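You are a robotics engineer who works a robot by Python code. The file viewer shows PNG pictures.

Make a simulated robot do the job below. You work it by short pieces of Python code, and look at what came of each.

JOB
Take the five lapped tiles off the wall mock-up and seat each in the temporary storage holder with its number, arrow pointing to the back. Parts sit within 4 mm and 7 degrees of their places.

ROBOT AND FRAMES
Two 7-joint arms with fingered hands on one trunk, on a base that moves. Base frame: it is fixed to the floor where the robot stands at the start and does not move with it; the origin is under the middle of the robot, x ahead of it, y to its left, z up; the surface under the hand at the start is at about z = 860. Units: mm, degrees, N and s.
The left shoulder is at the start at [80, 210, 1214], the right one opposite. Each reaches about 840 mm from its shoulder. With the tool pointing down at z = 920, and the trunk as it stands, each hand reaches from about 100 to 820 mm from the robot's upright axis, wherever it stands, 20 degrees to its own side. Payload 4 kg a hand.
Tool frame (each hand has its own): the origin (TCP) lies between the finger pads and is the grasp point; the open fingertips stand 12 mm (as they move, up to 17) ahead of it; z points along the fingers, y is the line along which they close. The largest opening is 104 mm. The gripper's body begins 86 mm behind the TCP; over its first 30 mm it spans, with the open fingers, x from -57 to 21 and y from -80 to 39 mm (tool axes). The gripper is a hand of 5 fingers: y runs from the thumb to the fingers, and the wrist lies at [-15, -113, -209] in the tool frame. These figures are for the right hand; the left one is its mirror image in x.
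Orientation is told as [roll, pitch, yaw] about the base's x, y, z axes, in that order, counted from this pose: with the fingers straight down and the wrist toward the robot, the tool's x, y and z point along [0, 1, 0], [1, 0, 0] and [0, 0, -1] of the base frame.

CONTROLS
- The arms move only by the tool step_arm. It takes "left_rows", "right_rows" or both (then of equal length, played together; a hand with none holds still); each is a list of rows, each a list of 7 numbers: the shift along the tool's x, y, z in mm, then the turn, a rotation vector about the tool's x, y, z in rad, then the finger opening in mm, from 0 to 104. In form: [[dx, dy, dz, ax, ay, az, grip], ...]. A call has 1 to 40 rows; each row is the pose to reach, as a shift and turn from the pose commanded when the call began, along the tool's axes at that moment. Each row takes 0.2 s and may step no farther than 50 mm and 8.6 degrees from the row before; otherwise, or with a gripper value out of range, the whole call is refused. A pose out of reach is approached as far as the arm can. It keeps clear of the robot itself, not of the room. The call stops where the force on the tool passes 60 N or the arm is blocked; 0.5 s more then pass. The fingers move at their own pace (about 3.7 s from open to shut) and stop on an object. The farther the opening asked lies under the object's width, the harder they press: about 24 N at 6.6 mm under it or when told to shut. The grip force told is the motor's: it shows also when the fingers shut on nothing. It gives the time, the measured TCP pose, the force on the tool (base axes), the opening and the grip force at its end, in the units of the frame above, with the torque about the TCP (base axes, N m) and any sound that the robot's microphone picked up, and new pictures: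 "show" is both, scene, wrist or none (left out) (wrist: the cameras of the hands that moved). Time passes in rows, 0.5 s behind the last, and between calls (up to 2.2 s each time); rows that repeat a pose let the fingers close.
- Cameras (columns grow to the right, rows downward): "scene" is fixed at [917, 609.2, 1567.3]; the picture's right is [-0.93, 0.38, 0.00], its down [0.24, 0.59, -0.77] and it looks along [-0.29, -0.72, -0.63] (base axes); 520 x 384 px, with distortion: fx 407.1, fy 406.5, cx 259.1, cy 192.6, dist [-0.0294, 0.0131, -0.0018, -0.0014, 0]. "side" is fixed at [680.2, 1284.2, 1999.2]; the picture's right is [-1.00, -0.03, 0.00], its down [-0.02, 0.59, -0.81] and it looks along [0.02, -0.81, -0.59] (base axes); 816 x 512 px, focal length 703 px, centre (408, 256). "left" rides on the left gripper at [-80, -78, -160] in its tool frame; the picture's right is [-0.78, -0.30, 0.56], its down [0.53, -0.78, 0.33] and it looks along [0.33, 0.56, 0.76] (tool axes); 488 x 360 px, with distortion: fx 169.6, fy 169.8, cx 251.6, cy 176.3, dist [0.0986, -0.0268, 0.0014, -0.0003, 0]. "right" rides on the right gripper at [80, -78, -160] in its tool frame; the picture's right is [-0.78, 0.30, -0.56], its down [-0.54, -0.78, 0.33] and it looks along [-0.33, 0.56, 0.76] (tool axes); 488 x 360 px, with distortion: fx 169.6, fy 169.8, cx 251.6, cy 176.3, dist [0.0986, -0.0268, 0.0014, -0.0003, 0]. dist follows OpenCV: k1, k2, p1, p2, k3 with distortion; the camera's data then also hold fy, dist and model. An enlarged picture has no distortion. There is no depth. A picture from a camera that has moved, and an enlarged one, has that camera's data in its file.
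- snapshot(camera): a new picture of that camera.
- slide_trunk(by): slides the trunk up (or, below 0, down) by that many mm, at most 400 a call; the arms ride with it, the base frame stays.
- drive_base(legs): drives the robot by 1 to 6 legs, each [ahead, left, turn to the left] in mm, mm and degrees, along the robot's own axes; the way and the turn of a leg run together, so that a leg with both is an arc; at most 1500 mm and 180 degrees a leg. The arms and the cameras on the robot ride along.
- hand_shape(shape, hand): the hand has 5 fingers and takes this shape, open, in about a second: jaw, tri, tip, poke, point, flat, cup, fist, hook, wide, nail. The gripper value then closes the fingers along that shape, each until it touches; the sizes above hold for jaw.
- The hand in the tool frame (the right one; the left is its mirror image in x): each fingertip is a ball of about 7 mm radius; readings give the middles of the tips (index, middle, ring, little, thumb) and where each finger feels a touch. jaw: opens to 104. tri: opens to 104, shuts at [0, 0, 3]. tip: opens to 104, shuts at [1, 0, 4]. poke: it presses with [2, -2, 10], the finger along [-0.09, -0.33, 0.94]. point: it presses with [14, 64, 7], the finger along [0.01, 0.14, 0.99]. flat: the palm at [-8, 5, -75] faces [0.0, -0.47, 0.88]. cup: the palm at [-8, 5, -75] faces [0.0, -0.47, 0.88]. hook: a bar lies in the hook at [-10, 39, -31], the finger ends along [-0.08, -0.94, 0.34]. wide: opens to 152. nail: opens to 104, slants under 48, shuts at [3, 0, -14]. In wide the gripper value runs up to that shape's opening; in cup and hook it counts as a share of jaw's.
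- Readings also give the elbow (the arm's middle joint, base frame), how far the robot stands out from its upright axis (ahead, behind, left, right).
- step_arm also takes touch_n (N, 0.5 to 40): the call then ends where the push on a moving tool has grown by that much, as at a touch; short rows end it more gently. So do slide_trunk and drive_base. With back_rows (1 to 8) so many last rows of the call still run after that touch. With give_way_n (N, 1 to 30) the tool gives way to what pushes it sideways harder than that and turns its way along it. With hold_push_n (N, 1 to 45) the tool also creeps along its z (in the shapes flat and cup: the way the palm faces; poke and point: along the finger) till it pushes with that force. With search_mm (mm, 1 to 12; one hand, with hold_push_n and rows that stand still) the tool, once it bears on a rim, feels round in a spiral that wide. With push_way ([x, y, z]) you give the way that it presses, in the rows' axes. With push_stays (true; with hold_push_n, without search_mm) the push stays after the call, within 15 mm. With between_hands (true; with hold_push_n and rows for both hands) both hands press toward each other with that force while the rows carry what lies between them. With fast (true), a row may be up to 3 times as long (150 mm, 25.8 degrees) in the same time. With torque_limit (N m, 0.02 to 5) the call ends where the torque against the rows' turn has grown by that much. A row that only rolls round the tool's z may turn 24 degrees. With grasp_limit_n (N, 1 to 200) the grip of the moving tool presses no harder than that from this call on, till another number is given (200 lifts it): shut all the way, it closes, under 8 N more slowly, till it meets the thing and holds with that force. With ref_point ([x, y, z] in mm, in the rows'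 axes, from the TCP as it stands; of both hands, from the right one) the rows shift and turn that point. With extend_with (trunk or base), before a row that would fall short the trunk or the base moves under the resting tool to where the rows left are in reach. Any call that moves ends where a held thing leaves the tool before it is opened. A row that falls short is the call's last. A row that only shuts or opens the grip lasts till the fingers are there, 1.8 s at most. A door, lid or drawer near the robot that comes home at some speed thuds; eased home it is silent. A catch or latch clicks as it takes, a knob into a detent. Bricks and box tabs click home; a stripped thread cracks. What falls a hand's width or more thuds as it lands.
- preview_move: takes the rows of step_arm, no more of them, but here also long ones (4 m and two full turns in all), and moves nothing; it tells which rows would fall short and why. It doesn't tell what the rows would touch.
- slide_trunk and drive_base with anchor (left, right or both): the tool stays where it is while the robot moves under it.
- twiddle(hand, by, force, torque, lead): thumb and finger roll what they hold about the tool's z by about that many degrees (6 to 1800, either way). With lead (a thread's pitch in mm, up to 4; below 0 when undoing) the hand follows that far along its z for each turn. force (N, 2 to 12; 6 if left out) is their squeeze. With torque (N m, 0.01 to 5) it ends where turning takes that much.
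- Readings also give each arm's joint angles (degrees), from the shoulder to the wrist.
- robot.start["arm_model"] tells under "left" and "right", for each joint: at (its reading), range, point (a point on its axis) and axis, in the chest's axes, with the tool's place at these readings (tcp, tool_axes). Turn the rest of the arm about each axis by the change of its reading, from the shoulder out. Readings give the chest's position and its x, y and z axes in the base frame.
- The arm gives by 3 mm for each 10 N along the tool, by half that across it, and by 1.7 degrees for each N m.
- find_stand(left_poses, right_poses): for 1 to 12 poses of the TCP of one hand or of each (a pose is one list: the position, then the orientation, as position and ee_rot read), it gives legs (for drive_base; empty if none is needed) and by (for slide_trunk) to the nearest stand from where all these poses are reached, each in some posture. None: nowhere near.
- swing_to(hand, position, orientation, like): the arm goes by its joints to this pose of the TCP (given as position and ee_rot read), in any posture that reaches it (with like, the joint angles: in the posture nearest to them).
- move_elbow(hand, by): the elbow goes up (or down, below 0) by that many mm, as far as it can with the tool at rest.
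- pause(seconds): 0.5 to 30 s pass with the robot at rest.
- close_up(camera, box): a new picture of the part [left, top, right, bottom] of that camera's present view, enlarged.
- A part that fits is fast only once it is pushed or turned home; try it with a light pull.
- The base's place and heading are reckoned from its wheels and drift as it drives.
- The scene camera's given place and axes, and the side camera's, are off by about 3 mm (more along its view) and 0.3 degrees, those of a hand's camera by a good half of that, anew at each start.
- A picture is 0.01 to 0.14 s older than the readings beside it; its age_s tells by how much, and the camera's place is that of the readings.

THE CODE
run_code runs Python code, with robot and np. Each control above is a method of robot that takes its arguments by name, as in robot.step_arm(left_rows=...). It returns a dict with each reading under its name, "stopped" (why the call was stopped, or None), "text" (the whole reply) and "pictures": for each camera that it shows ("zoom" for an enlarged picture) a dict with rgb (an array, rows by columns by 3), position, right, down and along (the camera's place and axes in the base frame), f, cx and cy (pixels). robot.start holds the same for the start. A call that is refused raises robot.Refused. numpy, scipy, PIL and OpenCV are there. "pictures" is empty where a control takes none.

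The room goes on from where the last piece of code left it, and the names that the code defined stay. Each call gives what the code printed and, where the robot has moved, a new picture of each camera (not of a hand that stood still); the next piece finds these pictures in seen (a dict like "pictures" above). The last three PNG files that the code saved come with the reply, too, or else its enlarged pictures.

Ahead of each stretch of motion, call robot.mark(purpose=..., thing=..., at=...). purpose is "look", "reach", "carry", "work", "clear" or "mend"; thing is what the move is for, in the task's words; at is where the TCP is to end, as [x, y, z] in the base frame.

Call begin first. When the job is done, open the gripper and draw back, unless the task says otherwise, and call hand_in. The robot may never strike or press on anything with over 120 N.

Request:
begin()

```text
The code runs in /workdir/runs/start0.
time_s: 0.0
left_position: [530.0, 264.3, 1204.2]
left_ee_rot: [-0.1, 0.1, -0.1]
left_wrist_force: [-0.2, -0.3, 0.6]
left_torque: [-0.01, 0.02, 0.02]
left_opening: 103.7
left_gripper_force: 0.1
left_shape: jaw
left_fingertips: [[-5.8, 58.0, 2.5], [10.8, 58.8, 4.0], [27.7, 59.4, 0.3], [43.2, 57.6, -18.9], [0.4, -59.5, 1.8]]
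left_joint angles: [37.5, 82.8, -31.8, 90.3, 50.6, -115.5, 23.3]
left_elbow: [308.5, 395.1, 1161.6]
right_position: [492.6, -209.9, 1193.8]
right_ee_rot: [0.1, 0.0, -0.2]
right_wrist_force: [0.1, 0.6, -0.8]
right_torque: [0.0, -0.01, 0.01]
right_opening: 103.8
right_gripper_force: 0.1
right_shape: jaw
right_fingertips: [[6.1, 58.0, 2.5], [-10.6, 58.7, 4.0], [-28.2, 59.0, 0.9], [-43.2, 57.0, -18.5], [0.4, -59.1, 2.3]]
right_joint angles: [39.1, 85.6, -40.1, 101.0, 59.8, -115.5, 39.6]
right_elbow: [303.0, -407.7, 1174.6]
trunk travel left (down, up): [-589.0, 251.0]
robot x, y, heading: [0.1, -0.6, 0.2]
stands out: [606.0, 270.0, 472.0, 485.0]
chest position: [3.2, 1.2, 1213.3]
chest axes: [[1.0, 0.0, -0.0029], [0.0, 1.0, -0.0001], [0.0029, 0.0001, 1.0]]
at 0 s; pictures: scene, right, left, side
```

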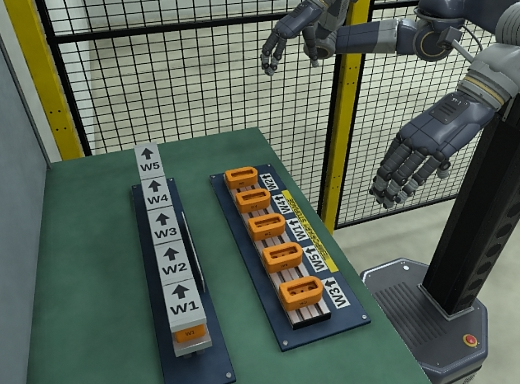

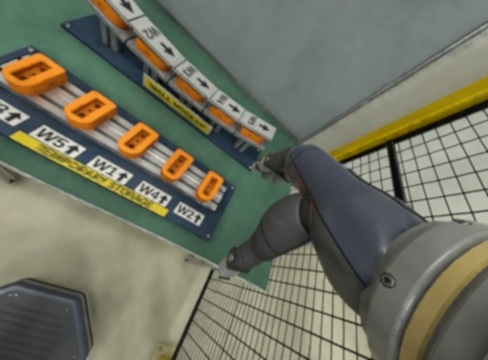

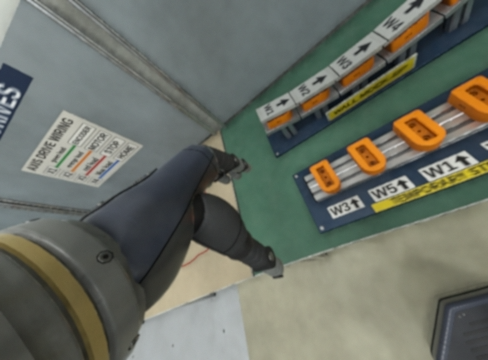

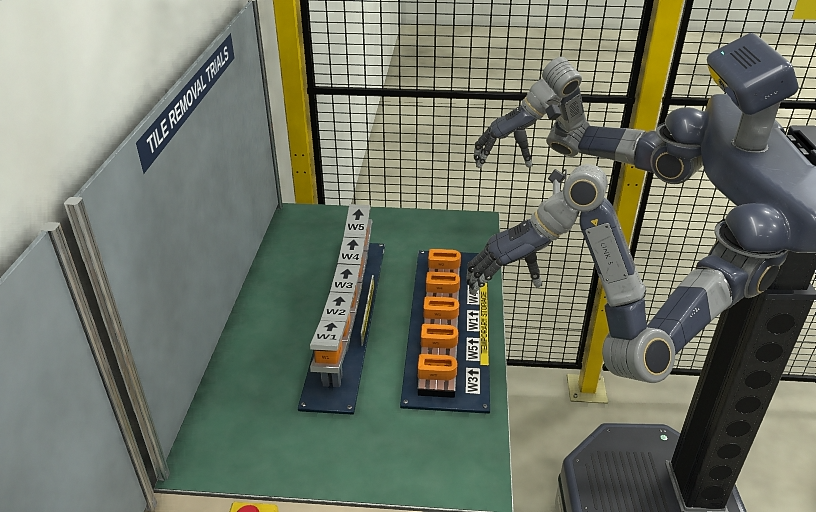

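```python
from PIL import Image
import cv2
print(robot.start.keys())
print(robot.start['arm_model'])
def save(p,name):
    Image.fromarray(p['rgb']).save(name)
a=robot.close_up(camera='scene',box=[110,130,290,370])['pictures']['zoom']; print({k:v for k,v in a.items() if k!='rgb'},a['rgb'].shape)
b=robot.close_up(camera='scene',box=[200,150,380,360])['pictures']['zoom']
c=robot.close_up(camera='side',box=[280,190,520,420])['pictures']['zoom']
save(a,'a.png');save(b,'b.png');save(c,'c.png')
```

```text
dict_keys(['stopped', 'text', 'time_s', 'left_position', 'left_ee_rot', 'left_wrist_force', 'left_torque', 'left_opening', 'left_gripper_force', 'left_shape', 'left_fingertips', 'left_joint angles', 'left_elbow', 'right_position', 'right_ee_rot', 'right_wrist_force', 'right_torque', 'right_opening', 'right_gripper_force', 'right_shape', 'right_fingertips', 'right_joint angles', 'right_elbow', 'trunk travel left (down, up)', 'robot x, y, heading', 'stands out', 'chest position', 'chest axes', 'pictures', 'arm_model'])
{'left': {'at': [37.48, 82.75, -31.84, 90.31, 50.57, -115.48, 23.27], 'range': [[-107.0, 107.0], [-66.0, 124.0], [-147.0, 147.0], [2.0, 147.0], [-164.0, 164.0], [-115.0, 115.0], [-172.0, 172.0]], 'point': [[76.2, 209.9, 70.3], [76.5, 209.9, 0.3], [147.3, 264.2, -10.8], [304.7, 398.0, -53.7], [327.2, 351.8, 29.8], [408.7, 279.0, 202.1], [451.1, 279.0, 146.4]], 'axis': [[-0.0029, -0.0001, 1.0], [0.6084, -0.7936, 0.0017], [-0.7876, -0.6036, 0.1238], [0.4656, -0.7146, -0.5221], [-0.3994, 0.3568, -0.8445], [-0.3143, -0.9186, -0.2394], [-0.6056, -0.0002, 0.7958]], 'slides': [False, False, False, False, False, False, False], 'tcp': [523.2, 264.0, -6.6], 'tool_axes': [[0.0, 1.0, 0.0002], [1.0, 0.0, 0.0047], [0.0047, 0.0002, -1.0]]}, 'right': {'at': [39.1, 85.63, -40.07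, 100.97, 59.8, -115.46, 39.57], 'range': [[-107.0, 107.0], [-66.0, 124.0], [-147.0, 147.0], [2.0, 147.0], [-164.0, 164.0], [-115.0, 115.0], [-172.0, 172.0]], 'point': [[76.2, -210.1, 70.3], [76.5, -210.1, 0.3], [146.1, -266.7, -6.4], [299.7, -408.0, -37.2], [311.0, -342.3, 34.7], [370.8, -225.3, 190.7], [413.3, -225.2, 135.0]], 'axis': [[0.0029, 0.0001, -1.0], [-0.6306, -0.7761, -0.0019], [0.774, -0.6288, -0.0741], [-0.4464, -0.6249, 0.6404], [0.2936, 0.5738, 0.7646], [0.506, -0.7718, 0.385], [0.606, 0.0005, -0.7955]], 'slides': [False, False, False, False, False, False, False], 'tcp': [485.4, -210.1, -17.9], 'tool_axes': [[0.0009, 1.0, 0.0014], [1.0, -0.0009, 0.0053], [0.0053, 0.0014, -1.0]]}}
{'position': array([ 917. ,  609.2, 1567.3]), 'right': array([-0.9255,  0.3787,  0.    ]), 'down': array([ 0.2397,  0.5858, -0.7742]), 'along': array([-0.2932, -0.7166, -0.6329]), 'f': 647.4, 'cx': 354.5, 'cy': 99.7, 'age_s': 0.022} (385, 520, 3)
at 0 s; pictures: a.png, b.png, c.png
```

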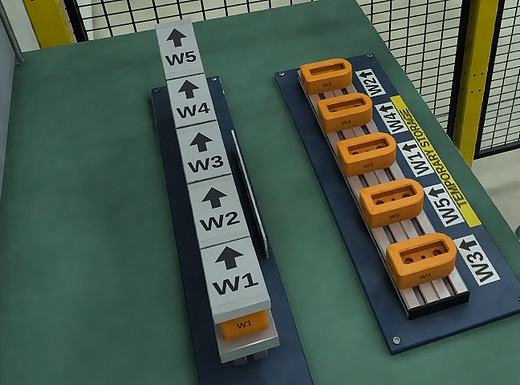

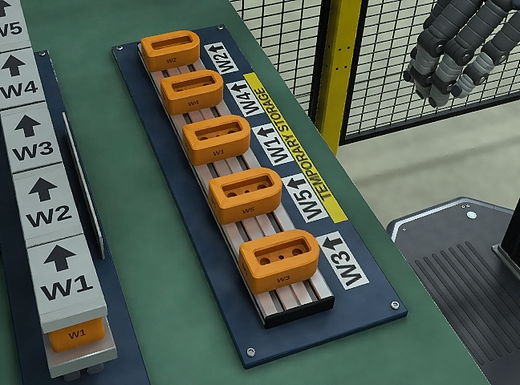

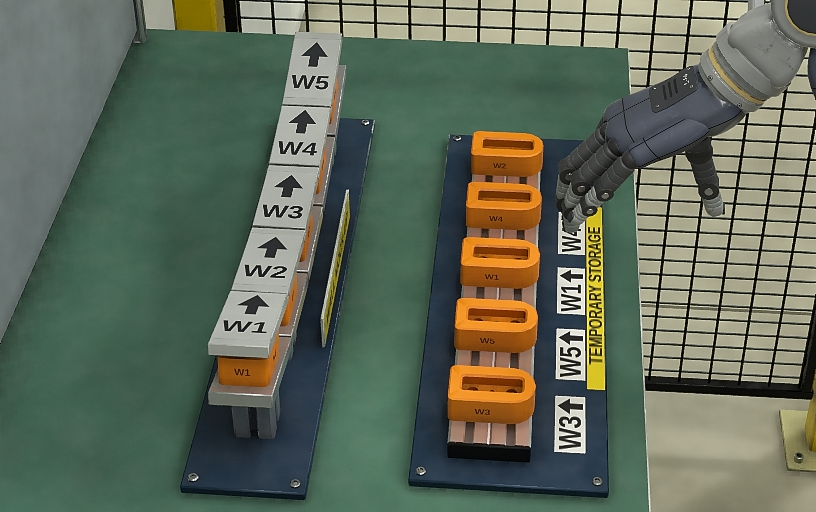

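```python
def cu(cam,box,name=None):
    p=robot.close_up(camera=cam,box=box)['pictures']['zoom']
    if name: save(p,name)
    return p
a=cu('side',[295,300,375,400],'a.png')
b=cu('side',[400,310,490,410],'b.png')
c=cu('scene',[150,270,230,370],'c.png')
```

```text
at 0 s; pictures: a.png, b.png, c.png
```

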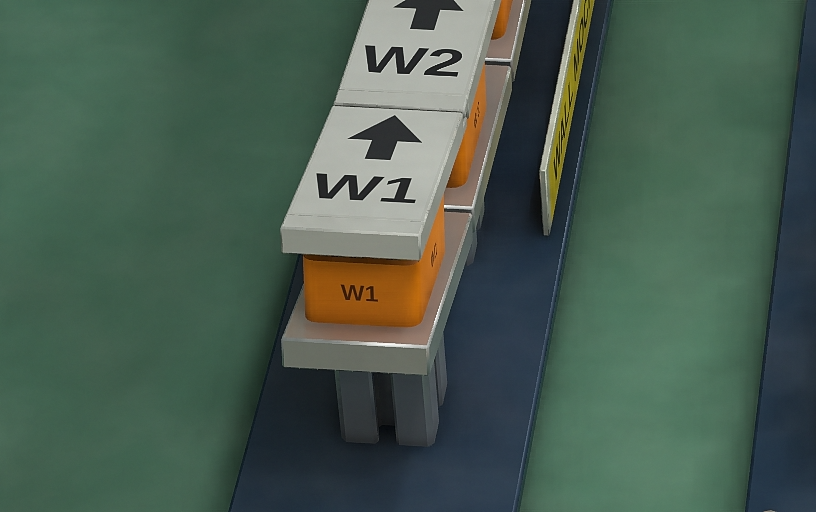

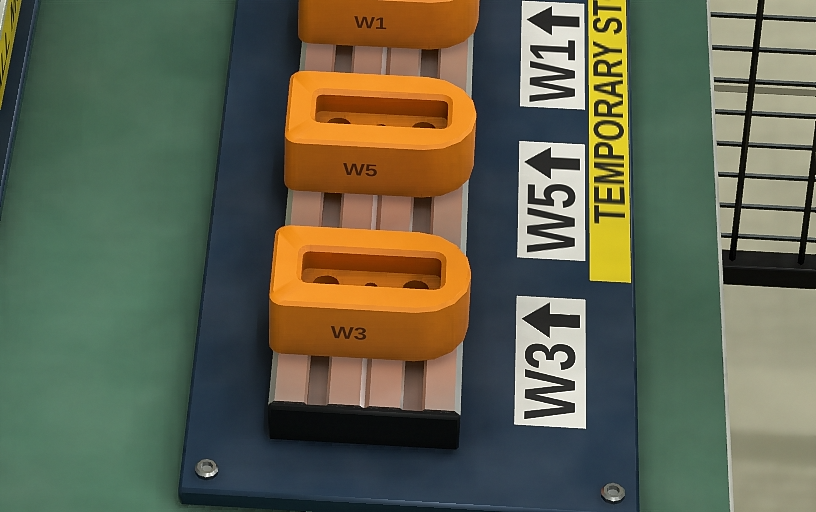

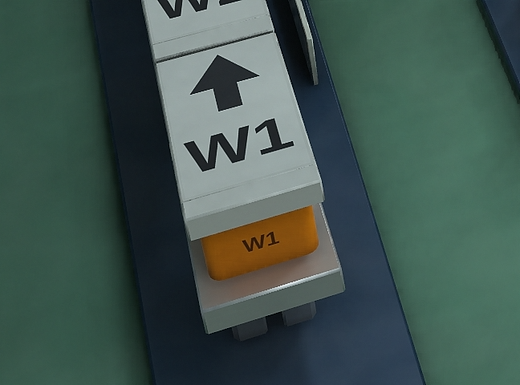

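```python
a=cu('left',[245,40,395,150],'a.png')
b=cu('right',[160,50,290,160],'b.png')
c=cu('right',[80,0,210,100],'c.png')
```

```text
at 0 s; pictures: a.png, b.png, c.png
```

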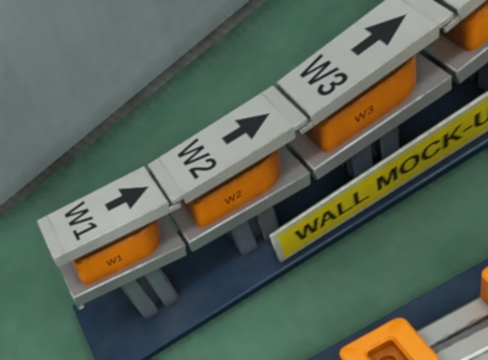

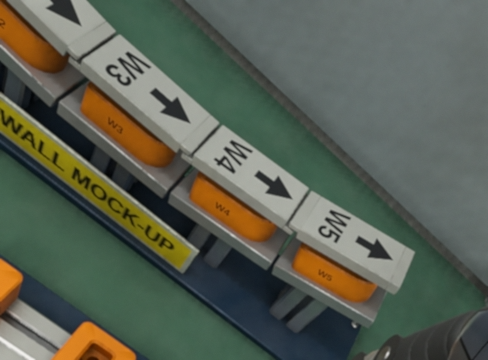

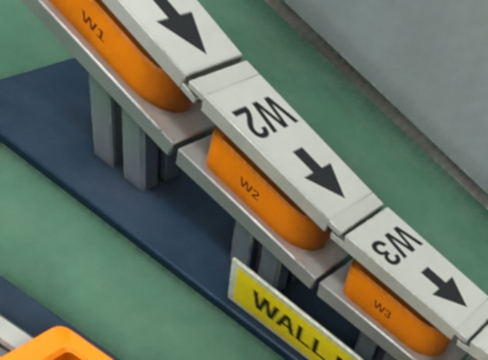

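```python
def mont(ps,name,cols=2,scale=1):
    ims=[p['rgb'] if isinstance(p,dict) else p for p in ps]
    if scale!=1: ims=[cv2.resize(i,None,fx=scale,fy=scale,interpolation=cv2.INTER_CUBIC) for i in ims]
    h=max(i.shape[0] for i in ims); w=max(i.shape[1] for i in ims)
    rows=(len(ims)+cols-1)//cols
    M=np.zeros((rows*h,cols*w,3),np.uint8)
    for k,i in enumerate(ims):
        M[(k//cols)*h:(k//cols)*h+i.shape[0],(k%cols)*w:(k%cols)*w+i.shape[1]]=i
    Image.fromarray(M).save(name)
def around(cam,c,w=50):
    return cu(cam,[c[0]-w/2,c[1]-w*0.37,c[0]+w/2,c[1]+w*0.37])
ps=[around('left',c,46) for c in [(297,100),(333,76),(382,43),(440,19)]]
mont(ps,'a.png',scale=1.5)
ps=[around('right',c,46) for c in [(137,28),(177,66),(212,96),(242,117)]]
mont(ps,'b.png',scale=1.5)
```

```text
at 0 s; pictures: a.png, b.png
```

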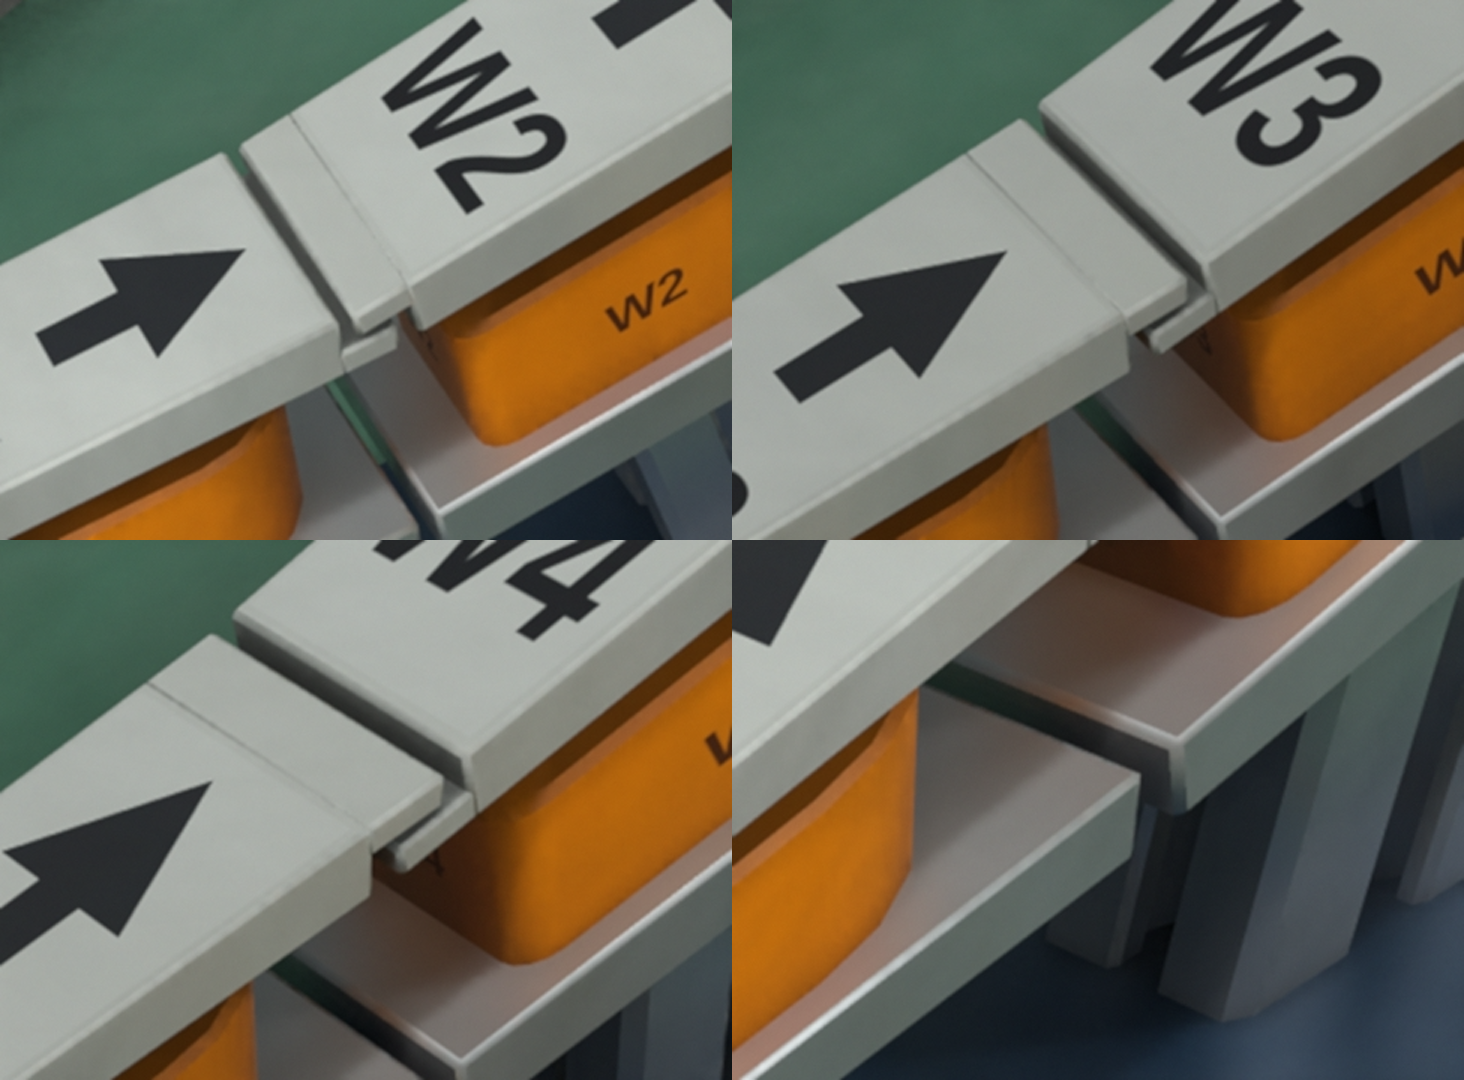

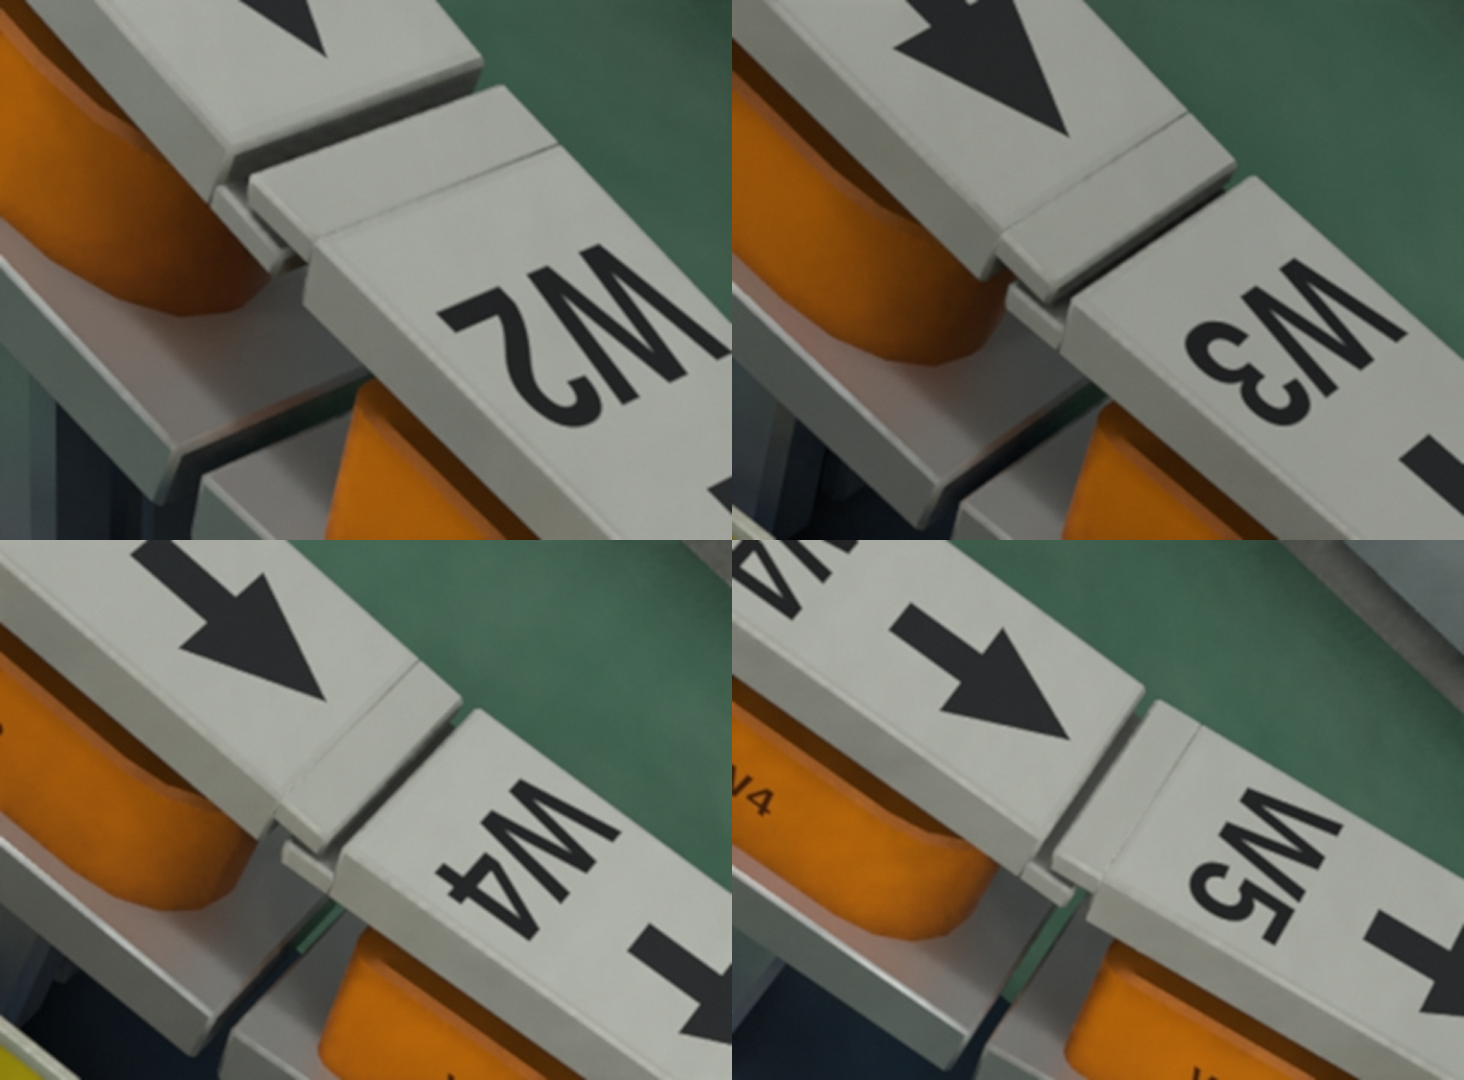

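```python
def ray(p,u,v):
    d=np.array(p['along'])+(u-p['cx'])/p['f']*np.array(p['right'])+(v-p['cy'])/p.get('fy',p['f'])*np.array(p['down'])
    return np.array(p['position'],float),d/np.linalg.norm(d)
def proj(p,X):
    X=np.atleast_2d(X)-np.array(p['position'])
    z=X@np.array(p['along']); x=X@np.array(p['right'])/z; y=X@np.array(p['down'])/z
    if 'dist' in p and p['dist'] is not None:
        k1,k2,p1,p2,k3=p['dist']; r2=x*x+y*y; s=1+k1*r2+k2*r2**2+k3*r2**3
        x,y=x*s+2*p1*x*y+p2*(r2+2*x*x), y*s+p1*(r2+2*y*y)+2*p2*x*y
    return np.c_[p['cx']+p['f']*x,p['cy']+p.get('fy',p['f'])*y]
def tri(rays):
    A=np.zeros((3,3));b=np.zeros(3)
    for o,d in rays:
        M=np.eye(3)-np.outer(d,d);A+=M;b+=M@o
    X=np.linalg.solve(A,b)
    return X,[round(float(np.linalg.norm(np.cross(X-o,d))),2) for o,d in rays]
def onz(r,z):
    o,d=r; return o+d*(z-o[2])/d[2]
np.set_printoptions(precision=2,suppress=True,linewidth=160)
S0=robot.start['pictures']
for k,p in S0.items(): print(k,{a:b for a,b in p.items() if a!='rgb'})
pl=[around('left',c,46) for c in [(297,100),(333,76),(382,43)]]
pr=[around('right',c,46) for c in [(137,28),(177,66),(212,96),(242,117)]]
print({a:b for a,b in pl[0].items() if a!='rgb'})
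def m(k,x,y): return ((x-(k%2)*732+.5)/1.5-.5,(y-(k//2)*540+.5)/1.5-.5)
pairs=[(0,(225,153),(484,62)),(0,(337,324),(231,157)),(0,(240,150),(503,86)),(0,(358,317),(251,177)),
(1,(1024,119),(1237,162)),(1,(1187,286),(1055,287)),(1,(1040,105),(1254,176)),(1,(1208,265),(1073,300)),
(2,(214,634),(462,698)),(2,(442,778),(327,836)),(2,(236,615),(479,709)),(2,(470,756),(343,850))]
for k,l,r in pairs:
    print(tri([ray(pl[k],*m(k,*l)),ray(pr[k],*m(k,*r))]))
```

```text
scene {'position': array([ 917. ,  609.2, 1567.3]), 'right': array([-0.93,  0.38,  0.  ]), 'down': array([ 0.24,  0.59, -0.77]), 'along': array([-0.29, -0.72, -0.63]), 'f': 407.1, 'cx': 259.1, 'cy': 192.6, 'fy': 406.5, 'dist': array([-0.03,  0.01, -0.  , -0.  ,  0.  ]), 'model': 'radial', 'age_s': 0.022}
right {'position': array([ 415.3, -129.8, 1354.3]), 'right': array([ 0.3 , -0.78,  0.56]), 'down': array([-0.78, -0.53, -0.33]), 'along': array([ 0.56, -0.33, -0.76]), 'f': 169.6, 'cx': 251.6, 'cy': 176.3, 'fy': 169.8, 'dist': array([ 0.1 , -0.03,  0.  , -0.  ,  0.  ]), 'model': 'radial', 'age_s': 0.042}
left {'position': array([ 452.9,  183.8, 1363.4]), 'right': array([-0.3 , -0.78, -0.56]), 'down': array([-0.78,  0.54, -0.33]), 'along': array([ 0.56,  0.33, -0.76]), 'f': 169.6, 'cx': 251.6, 'cy': 176.3, 'fy': 169.8, 'dist': array([ 0.1 , -0.03,  0.  , -0.  ,  0.  ]), 'model': 'radial', 'age_s': 0.015}
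side {'position': array([ 680.2, 1284.2, 1999.2]), 'right': array([-1.  , -0.03,  0.  ]), 'down': array([-0.02,  0.59, -0.81]), 'along': array([ 0.02, -0.81, -0.59]), 'f': 703.4, 'cx': 408.0, 'cy': 256.0, 'age_s': 0.047}
{'position': array([ 452.9,  183.8, 1363.4]), 'right': array([-0.3 , -0.78, -0.56]), 'down': array([-0.78,  0.54, -0.33]), 'along': array([ 0.56,  0.33, -0.76]), 'f': 1839.2, 'cx': -236.8, 'cy': 986.5, 'age_s': 0.015}
(array([898.04, 139.11, 995.21]), [0.92, 0.92])
(array([844.17, 142.42, 994.23]), [0.51, 0.51])
(array([898.91, 136.51, 993.13]), [1.18, 1.18])
(array([843.06, 139.  , 994.09]), [0.94, 0.94])
(array([891.99,  22.47, 980.03]), [1.31, 1.31])
(array([837.99,  25.71, 978.62]), [1.59, 1.59])
(array([892.43,  19.26, 979.79]), [1.27, 1.27])
(array([837.29,  22.18, 979.83]), [1.33, 1.33])
(array([886.52, -85.4 , 980.06]), [1.42, 1.42])
(array([832.25, -82.33, 979.81]), [1.49, 1.49])
(array([886.8 , -88.96, 980.23]), [1.57, 1.57])
(array([831.65, -85.92, 980.31]), [1.35, 1.35])
at 0 s; pictures: 023_zoom.png, 024_zoom.png, 025_zoom.png
```

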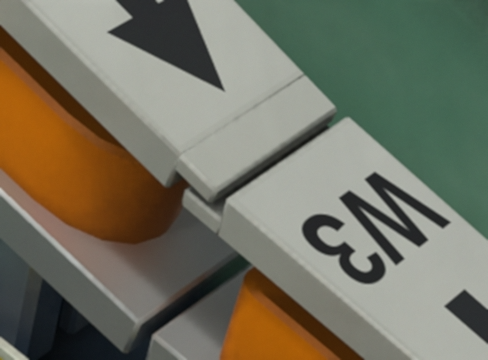

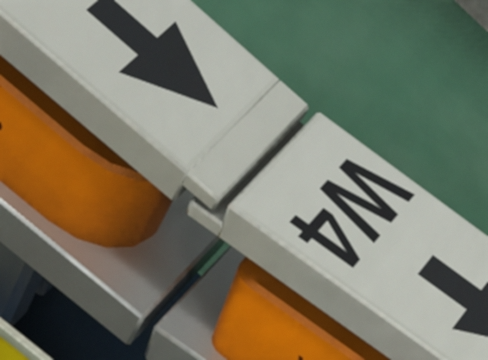

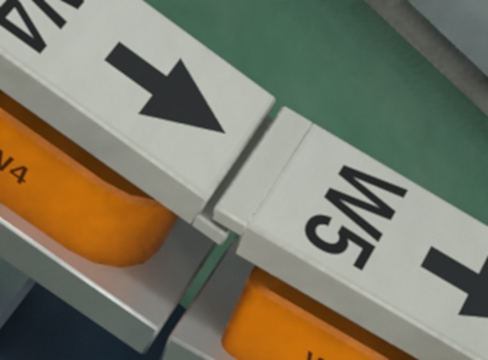

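```python
import time
def mosaic(cam,box,scale=6,base=None):
    # box in the camera's own pixels; returns undistorted pinhole mosaic
    base=base or robot.snapshot(camera=cam)['pictures'][cam]
    H,W=base['rgb'].shape[:2]
    w=W/scale;h=H/scale
    nx=int(np.ceil((box[2]-box[0]-w)/(w*0.8)))+1; ny=int(np.ceil((box[3]-box[1]-h)/(h*0.8)))+1
    ts=[]
    for x in np.linspace(box[0],box[2]-w,max(nx,1)):
        for y in np.linspace(box[1],box[3]-h,max(ny,1)):
            ts.append(cu(cam,[float(x),float(y),float(x+w),float(y+h)]))
    f=base['f']*scale
    x0=min((0-t['cx'])/t['f'] for t in ts);x1=max((t['rgb'].shape[1]-t['cx'])/t['f'] for t in ts)
    y0=min((0-t['cy'])/t['f'] for t in ts);y1=max((t['rgb'].shape[0]-t['cy'])/t['f'] for t in ts)
    MW,MH=int((x1-x0)*f),int((y1-y0)*f);cx,cy=-x0*f,-y0*f
    acc=np.zeros((MH,MW,3),np.float32);wt=np.zeros((MH,MW),np.float32)
    for t in ts:
        s=f/t['f'];A=np.array([[s,0,cx-s*t['cx']],[0,s,cy-s*t['cy']]])
        o=np.ones(t['rgb'].shape[:2],np.float32);o[:2]=0;o[-2:]=0;o[:,:2]=0;o[:,-2:]=0
        k=cv2.warpAffine(o,A,(MW,MH))
        acc+=cv2.warpAffine(t['rgb'].astype(np.float32),A,(MW,MH),flags=cv2.INTER_CUBIC)*k[...,None];wt+=k
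    out={k:ts[0][k] for k in('position','right','down','along')}
    out.update(f=f,cx=cx,cy=cy,rgb=np.clip(acc/np.maximum(wt,1e-6)[...,None],0,255).astype(np.uint8))
    return out
t=time.time()
M={}
M['scene']=mosaic('scene',[120,135,380,384],5,S0['scene'])
M['side']=mosaic('side',[285,190,505,425],6,S0['side'])
print(time.time()-t,[v['rgb'].shape for v in M.values()])
save(M['scene'],'a.png');save(M['side'],'b.png')
```

```text
8.214478254318237 [(1259, 1317, 3), (1410, 1320, 3)]
at 0 s; pictures: a.png, b.png
```

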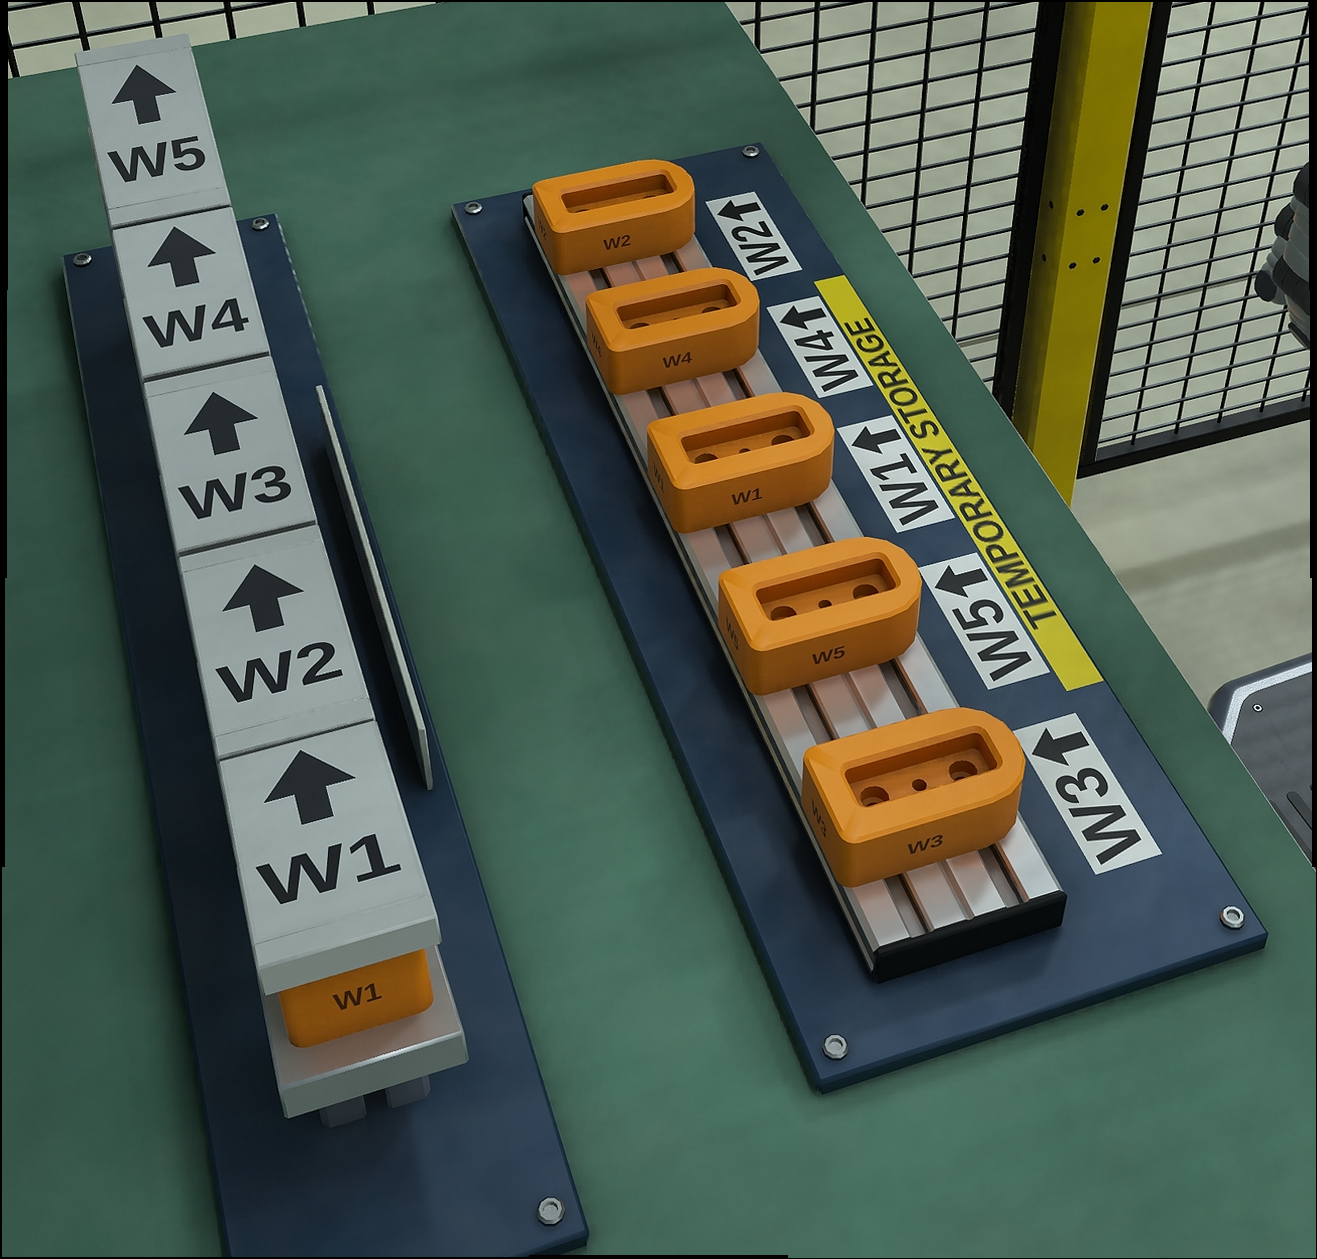

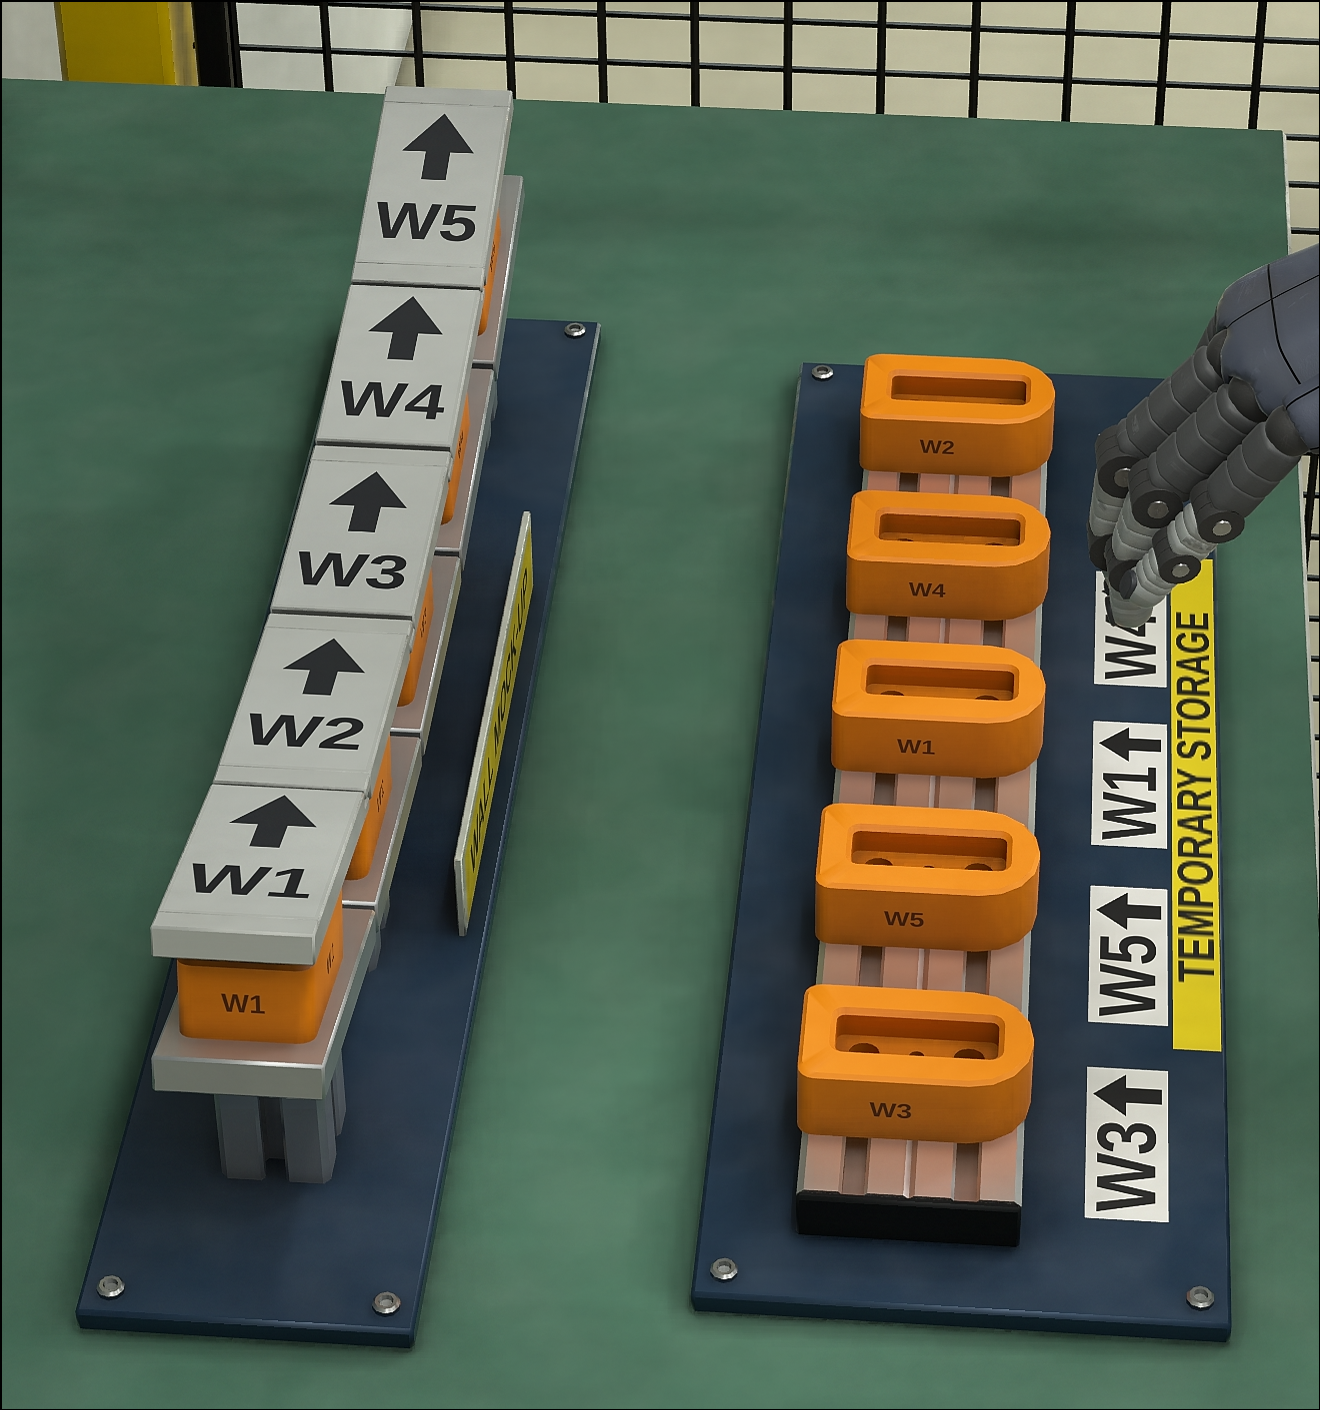

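```python
M['left']=mosaic('left',[245,0,488,240],5,S0['left'])
M['right']=mosaic('right',[0,0,290,250],5,S0['right'])
print([v['rgb'].shape for v in M.values()])
save(M['left'],'a.png');save(M['right'],'b.png')
```

```text
[(1259, 1317, 3), (1410, 1320, 3), (1147, 1143, 3), (1200, 1383, 3)]
at 0 s; pictures: a.png, b.png
```

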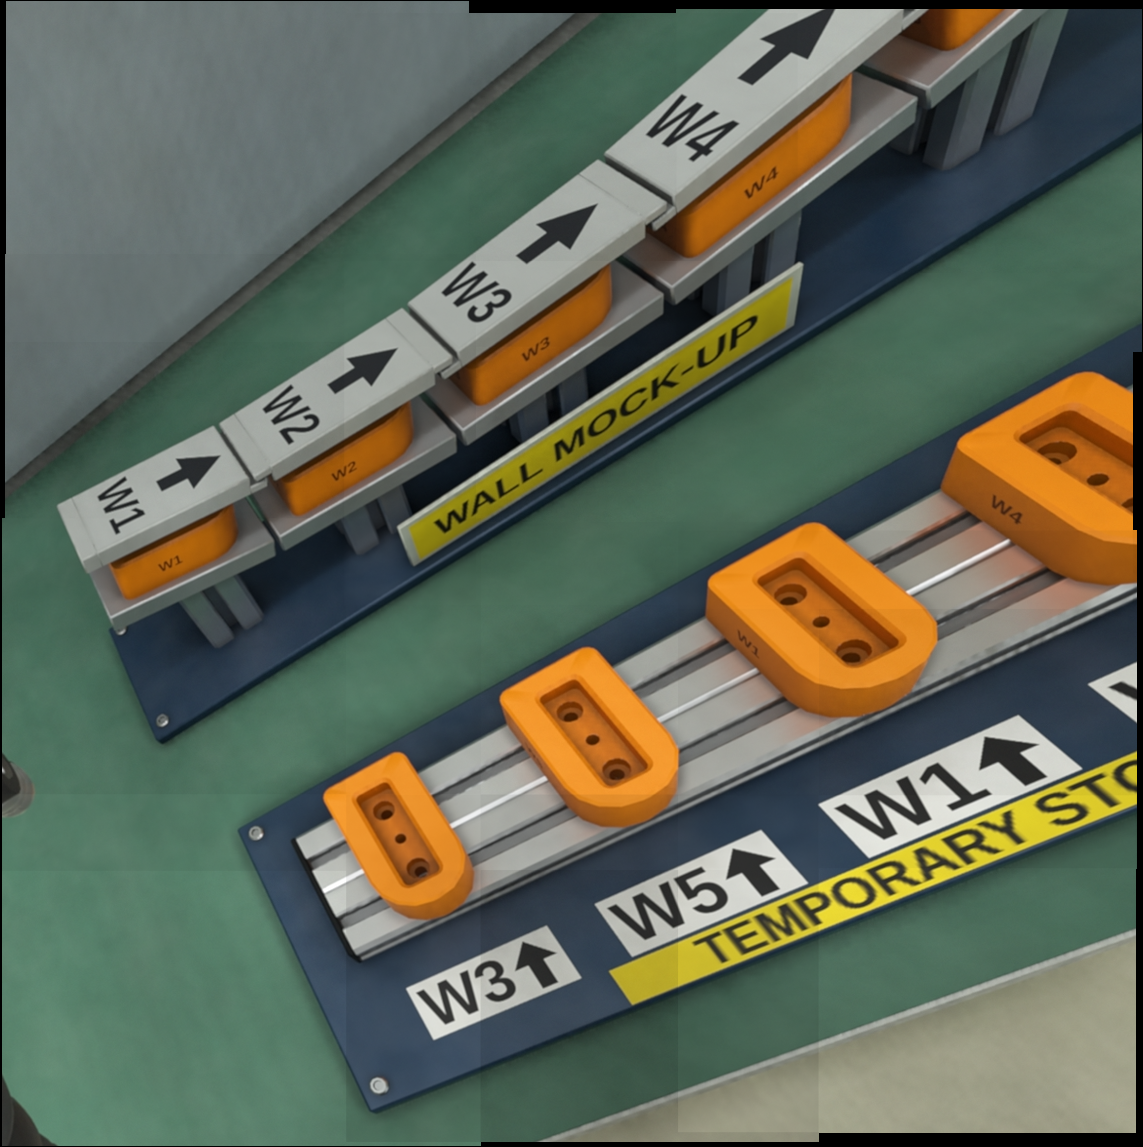

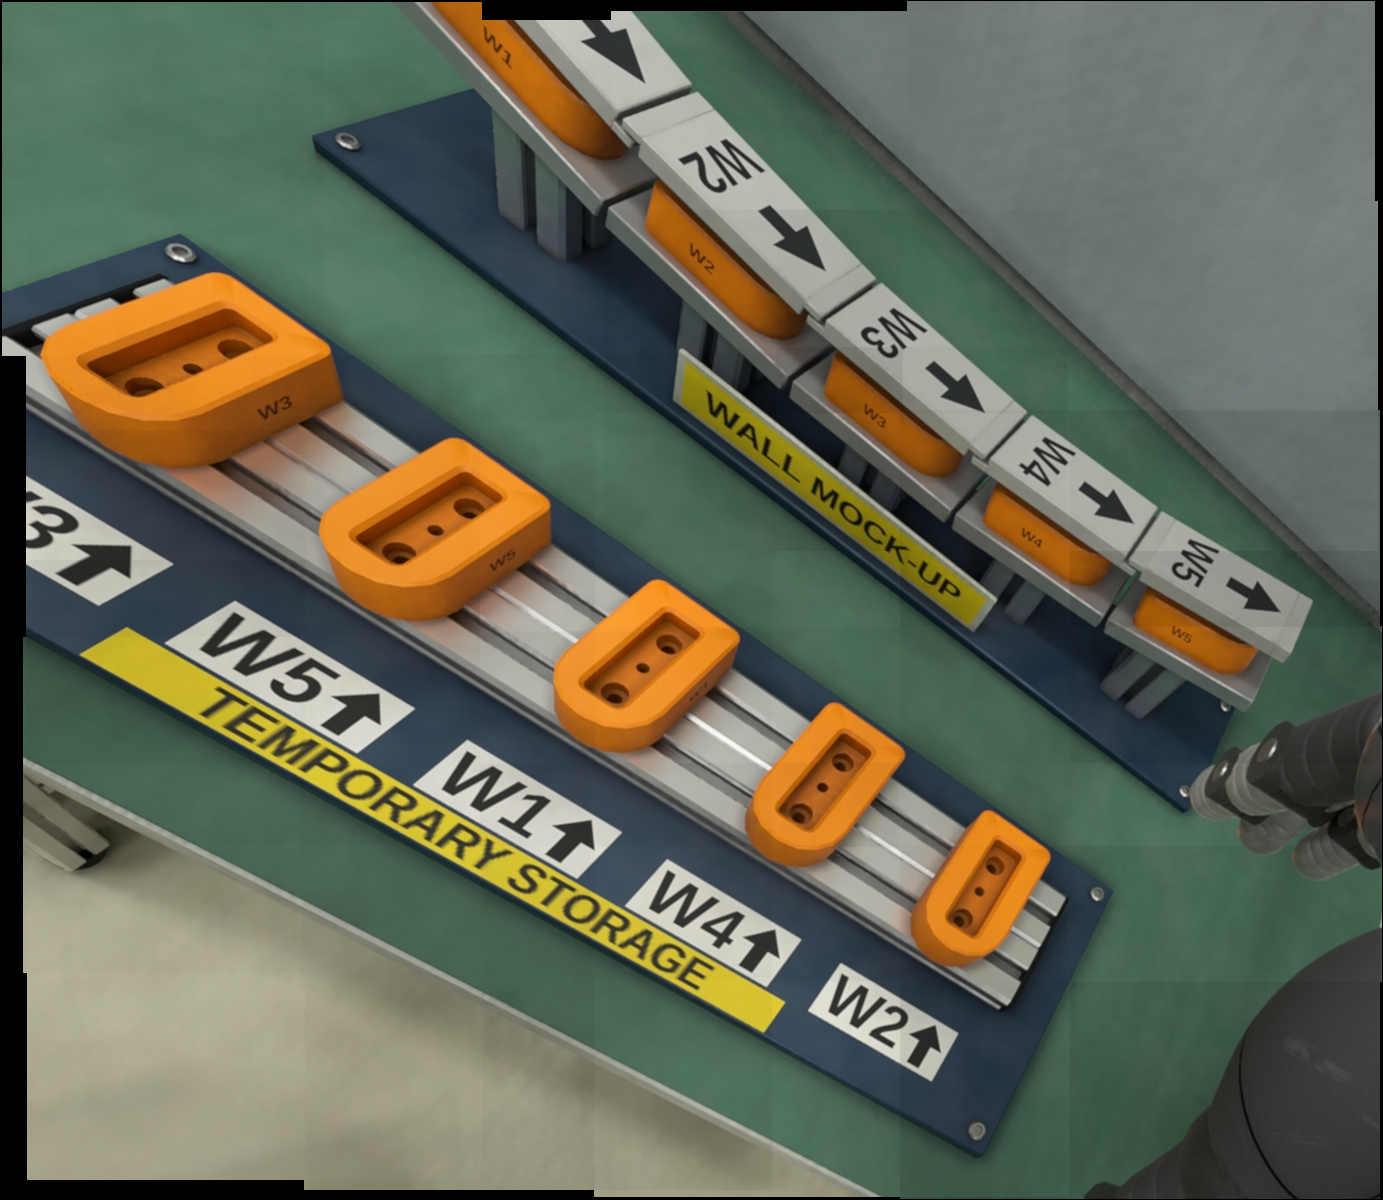

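```python
from scipy.optimize import least_squares
from scipy.spatial.transform import Rotation as Rot
N=None
raw={
'S1':[(835,1046),(724,1269),(256,833),(180,252)],'S2':[(1232,916),(1200,1297),(378,1085),N],
'S3':[(473,207),(822,372),N,(1097,893)],'S4':[(751,151),N,N,(977,1130)],
'M1':[(551,1210),(386,1302),(162,720),(348,141)],'M3':[(261,223),(574,329),N,(1185,791)],
'A1':[(302,750),(281,795),(221,457),(645,83)],'A2':[(254,565),(333,638),(398,349),(825,271)],
'A3':[(213,392),(376,471),(598,204),(985,413)],'A4':[(176,227),(413,296),N,(1134,523)],'A5':[(137,65),(444,113),N,(1282,611)],
'H3':[(920,785),N,(400,839),(192,369)],'H5':[N,N,(592,740),(435,530)],'H1':[N,N,(821,622),(643,668)],'H4':[N,N,(1098,480),(822,787)],
'L3a':[N,(1087,1067),(548,926),(172,564)],'L3b':[(1075,713),(1168,1071),(581,979),(99,605)],'L3c':[(1161,854),(1168,1222),(435,1039),N],'L3d':[(1095,873),(1085,1217),(406,987),N],
'L5a':[(920,567),(1089,886),(762,831),(414,708)],'L5b':[(971,553),(1167,889),(807,883),(358,753)],'L5c':[(1049,674),(1167,1026),(631,956),(166,644)],'L5d':[(990,689),(1088,1022),(595,904),(235,601)],
'L1a':[(837,428),(1092,721),(1020,716),(621,832)],'L1b':[(885,416),(1166,724),(1081,768),(580,878)],'L1c':[(955,518),(1166,848),(869,856),(415,784)],'L1d':[(899,531),(1091,844),(819,804),(467,740)],
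'L4a':[(770,306),N,N,(800,940)],'L4b':[(816,296),N,N,(769,986)],'L4c':[(873,387),(1166,687),N,(626,905)],'L4d':[(822,398),(1094,684),(1089,685),(667,859)],
'L2a':[(706,201),N,N,(958,1034)],'L2b':[(753,192),N,N,(933,1080)],'L2c':[(802,270),N,N,(809,1010)],'L2d':[(755,280),N,N,(840,963)]}
cams=['scene','side','left','right']
G={c:cv2.cvtColor(M[c]['rgb'],cv2.COLOR_RGB2GRAY) for c in cams}
obs=[]
for k,v in raw.items():
    for c,uv in zip(cams,v):
        if uv is None: continue
        uv=np.array(uv,np.float32)
        if k[0] in 'LA':
            q=cv2.cornerSubPix(G[c],uv.reshape(1,1,2).copy(),(5,5),(-1,-1),(3,40,0.001)).ravel()
            if np.linalg.norm(q-uv)<3: uv=q
        obs.append((k,c,uv.astype(float)))
def adj(p,d):
    q=dict(p);R=Rot.from_rotvec(np.radians(d[3:6])).as_matrix()
    q['position']=np.array(p['position'])+d[:3]
    for a in('right','down','along'): q[a]=R@np.array(p[a])
    return q
names=list(raw)
X0=np.array([tri([ray(M[c],*uv) for kk,c,uv in obs if kk==k])[0] for k in names])
sig={'scene':(3.5,.3),'side':(3.5,.3),'left':(1.7,.17),'right':(1.7,.17)}
def res(x):
    D=x[:24].reshape(4,6);X=x[24:].reshape(-1,3)
    P={c:adj(M[c],D[i]) for i,c in enumerate(cams)}
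    r=[ (proj(P[c],X[names.index(k)])[0]-uv)/0.8 for k,c,uv in obs]
    r+=[np.r_[D[i,:3]/sig[c][0],D[i,3:]/sig[c][1]] for i,c in enumerate(cams)]
    return np.concatenate(r)
sol=least_squares(res,np.r_[np.zeros(24),X0.ravel()],loss='soft_l1',f_scale=2)
D=sol.x[:24].reshape(4,6);X=dict(zip(names,sol.x[24:].reshape(-1,3)))
print(D); r=sol.fun[:2*len(obs)].reshape(-1,2)*.8; print(np.sqrt((r**2).mean()))
for (k,c,uv),e in zip(obs,r):
    if np.linalg.norm(e)>1.5: print(k,c,e)
for k in names: print(k,X[k])
C={c:adj(M[c],D[i]) for i,c in enumerate(cams)}
cov=np.linalg.inv(sol.jac.T@sol.jac); print(np.sqrt(np.diag(cov))[24:].reshape(-1,3)[[7,12]])
```

```text
[[-1.3   4.12  1.3   0.05  0.18 -0.02]
 [ 1.16 -0.84 -1.33 -0.02 -0.02 -0.14]
 [-0.12 -0.46  1.31 -0.07 -0.04  0.13]
 [ 0.15 -0.19 -1.31  0.04 -0.01 -0.12]]
0.7114695840499908
L5b scene [ 4.74 -0.07]
L5b left [-0.11 -2.64]
L1b scene [4.68 0.1 ]
L1b side [-4.02  0.33]
L4a scene [-1.51 -0.45]
L4d scene [-2.85 -0.2 ]
L2d scene [-1.77 -0.52]
L2d right [-1.47  0.5 ]
S1 [713.6  255.19 872.39]
S2 [545.99 264.2  872.88]
S3 [ 684.11 -292.11  872.06]
S4 [ 515.9  -282.93  872.74]
M1 [831.68 273.68 872.18]
M3 [ 799.48 -323.86  871.62]
A1 [874.6  146.93 995.88]
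A2 [868.38  39.74 981.21]
A3 [862.59 -68.47 979.5 ]
A4 [ 856.78 -176.01  991.12]
A5 [ 851.19 -281.22 1015.73]
H3 [645.59 184.91 908.61]
H5 [640.37  85.08 908.45]
H1 [634.97 -15.   908.46]
H4 [ 629.26 -114.65  908.73]
L3a [580.94 150.24 871.14]
L3b [550.81 151.74 871.2 ]
L3c [554.9  227.68 871.37]
L3d [584.95 226.22 871.42]
L5a [575.45  50.39 871.18]
L5b [545.52  51.7  870.57]
L5c [549.82 127.8  870.33]
L5d [579.6  126.4  871.25]
L1a [570.18 -49.6  870.91]
L1b [540.72 -48.57 869.97]
L1c [544.54  27.72 870.9 ]
L1d [574.2   26.62 871.18]
L4a [ 563.5  -148.91  872.32]
L4b [ 535.45 -148.72  870.41]
L4c [539.06 -71.82 870.53]
L4d [568.63 -73.05 871.34]
L2a [ 559.12 -249.5   870.8 ]
L2b [ 528.97 -247.9   870.92]
L2c [ 533.1  -171.5   871.49]
L2d [ 562.24 -172.44  872.27]
[[1.63 1.55 1.85]
 [1.51 1.46 1.98]]
at 0 s; pictures: none, as the robot has not moved
```

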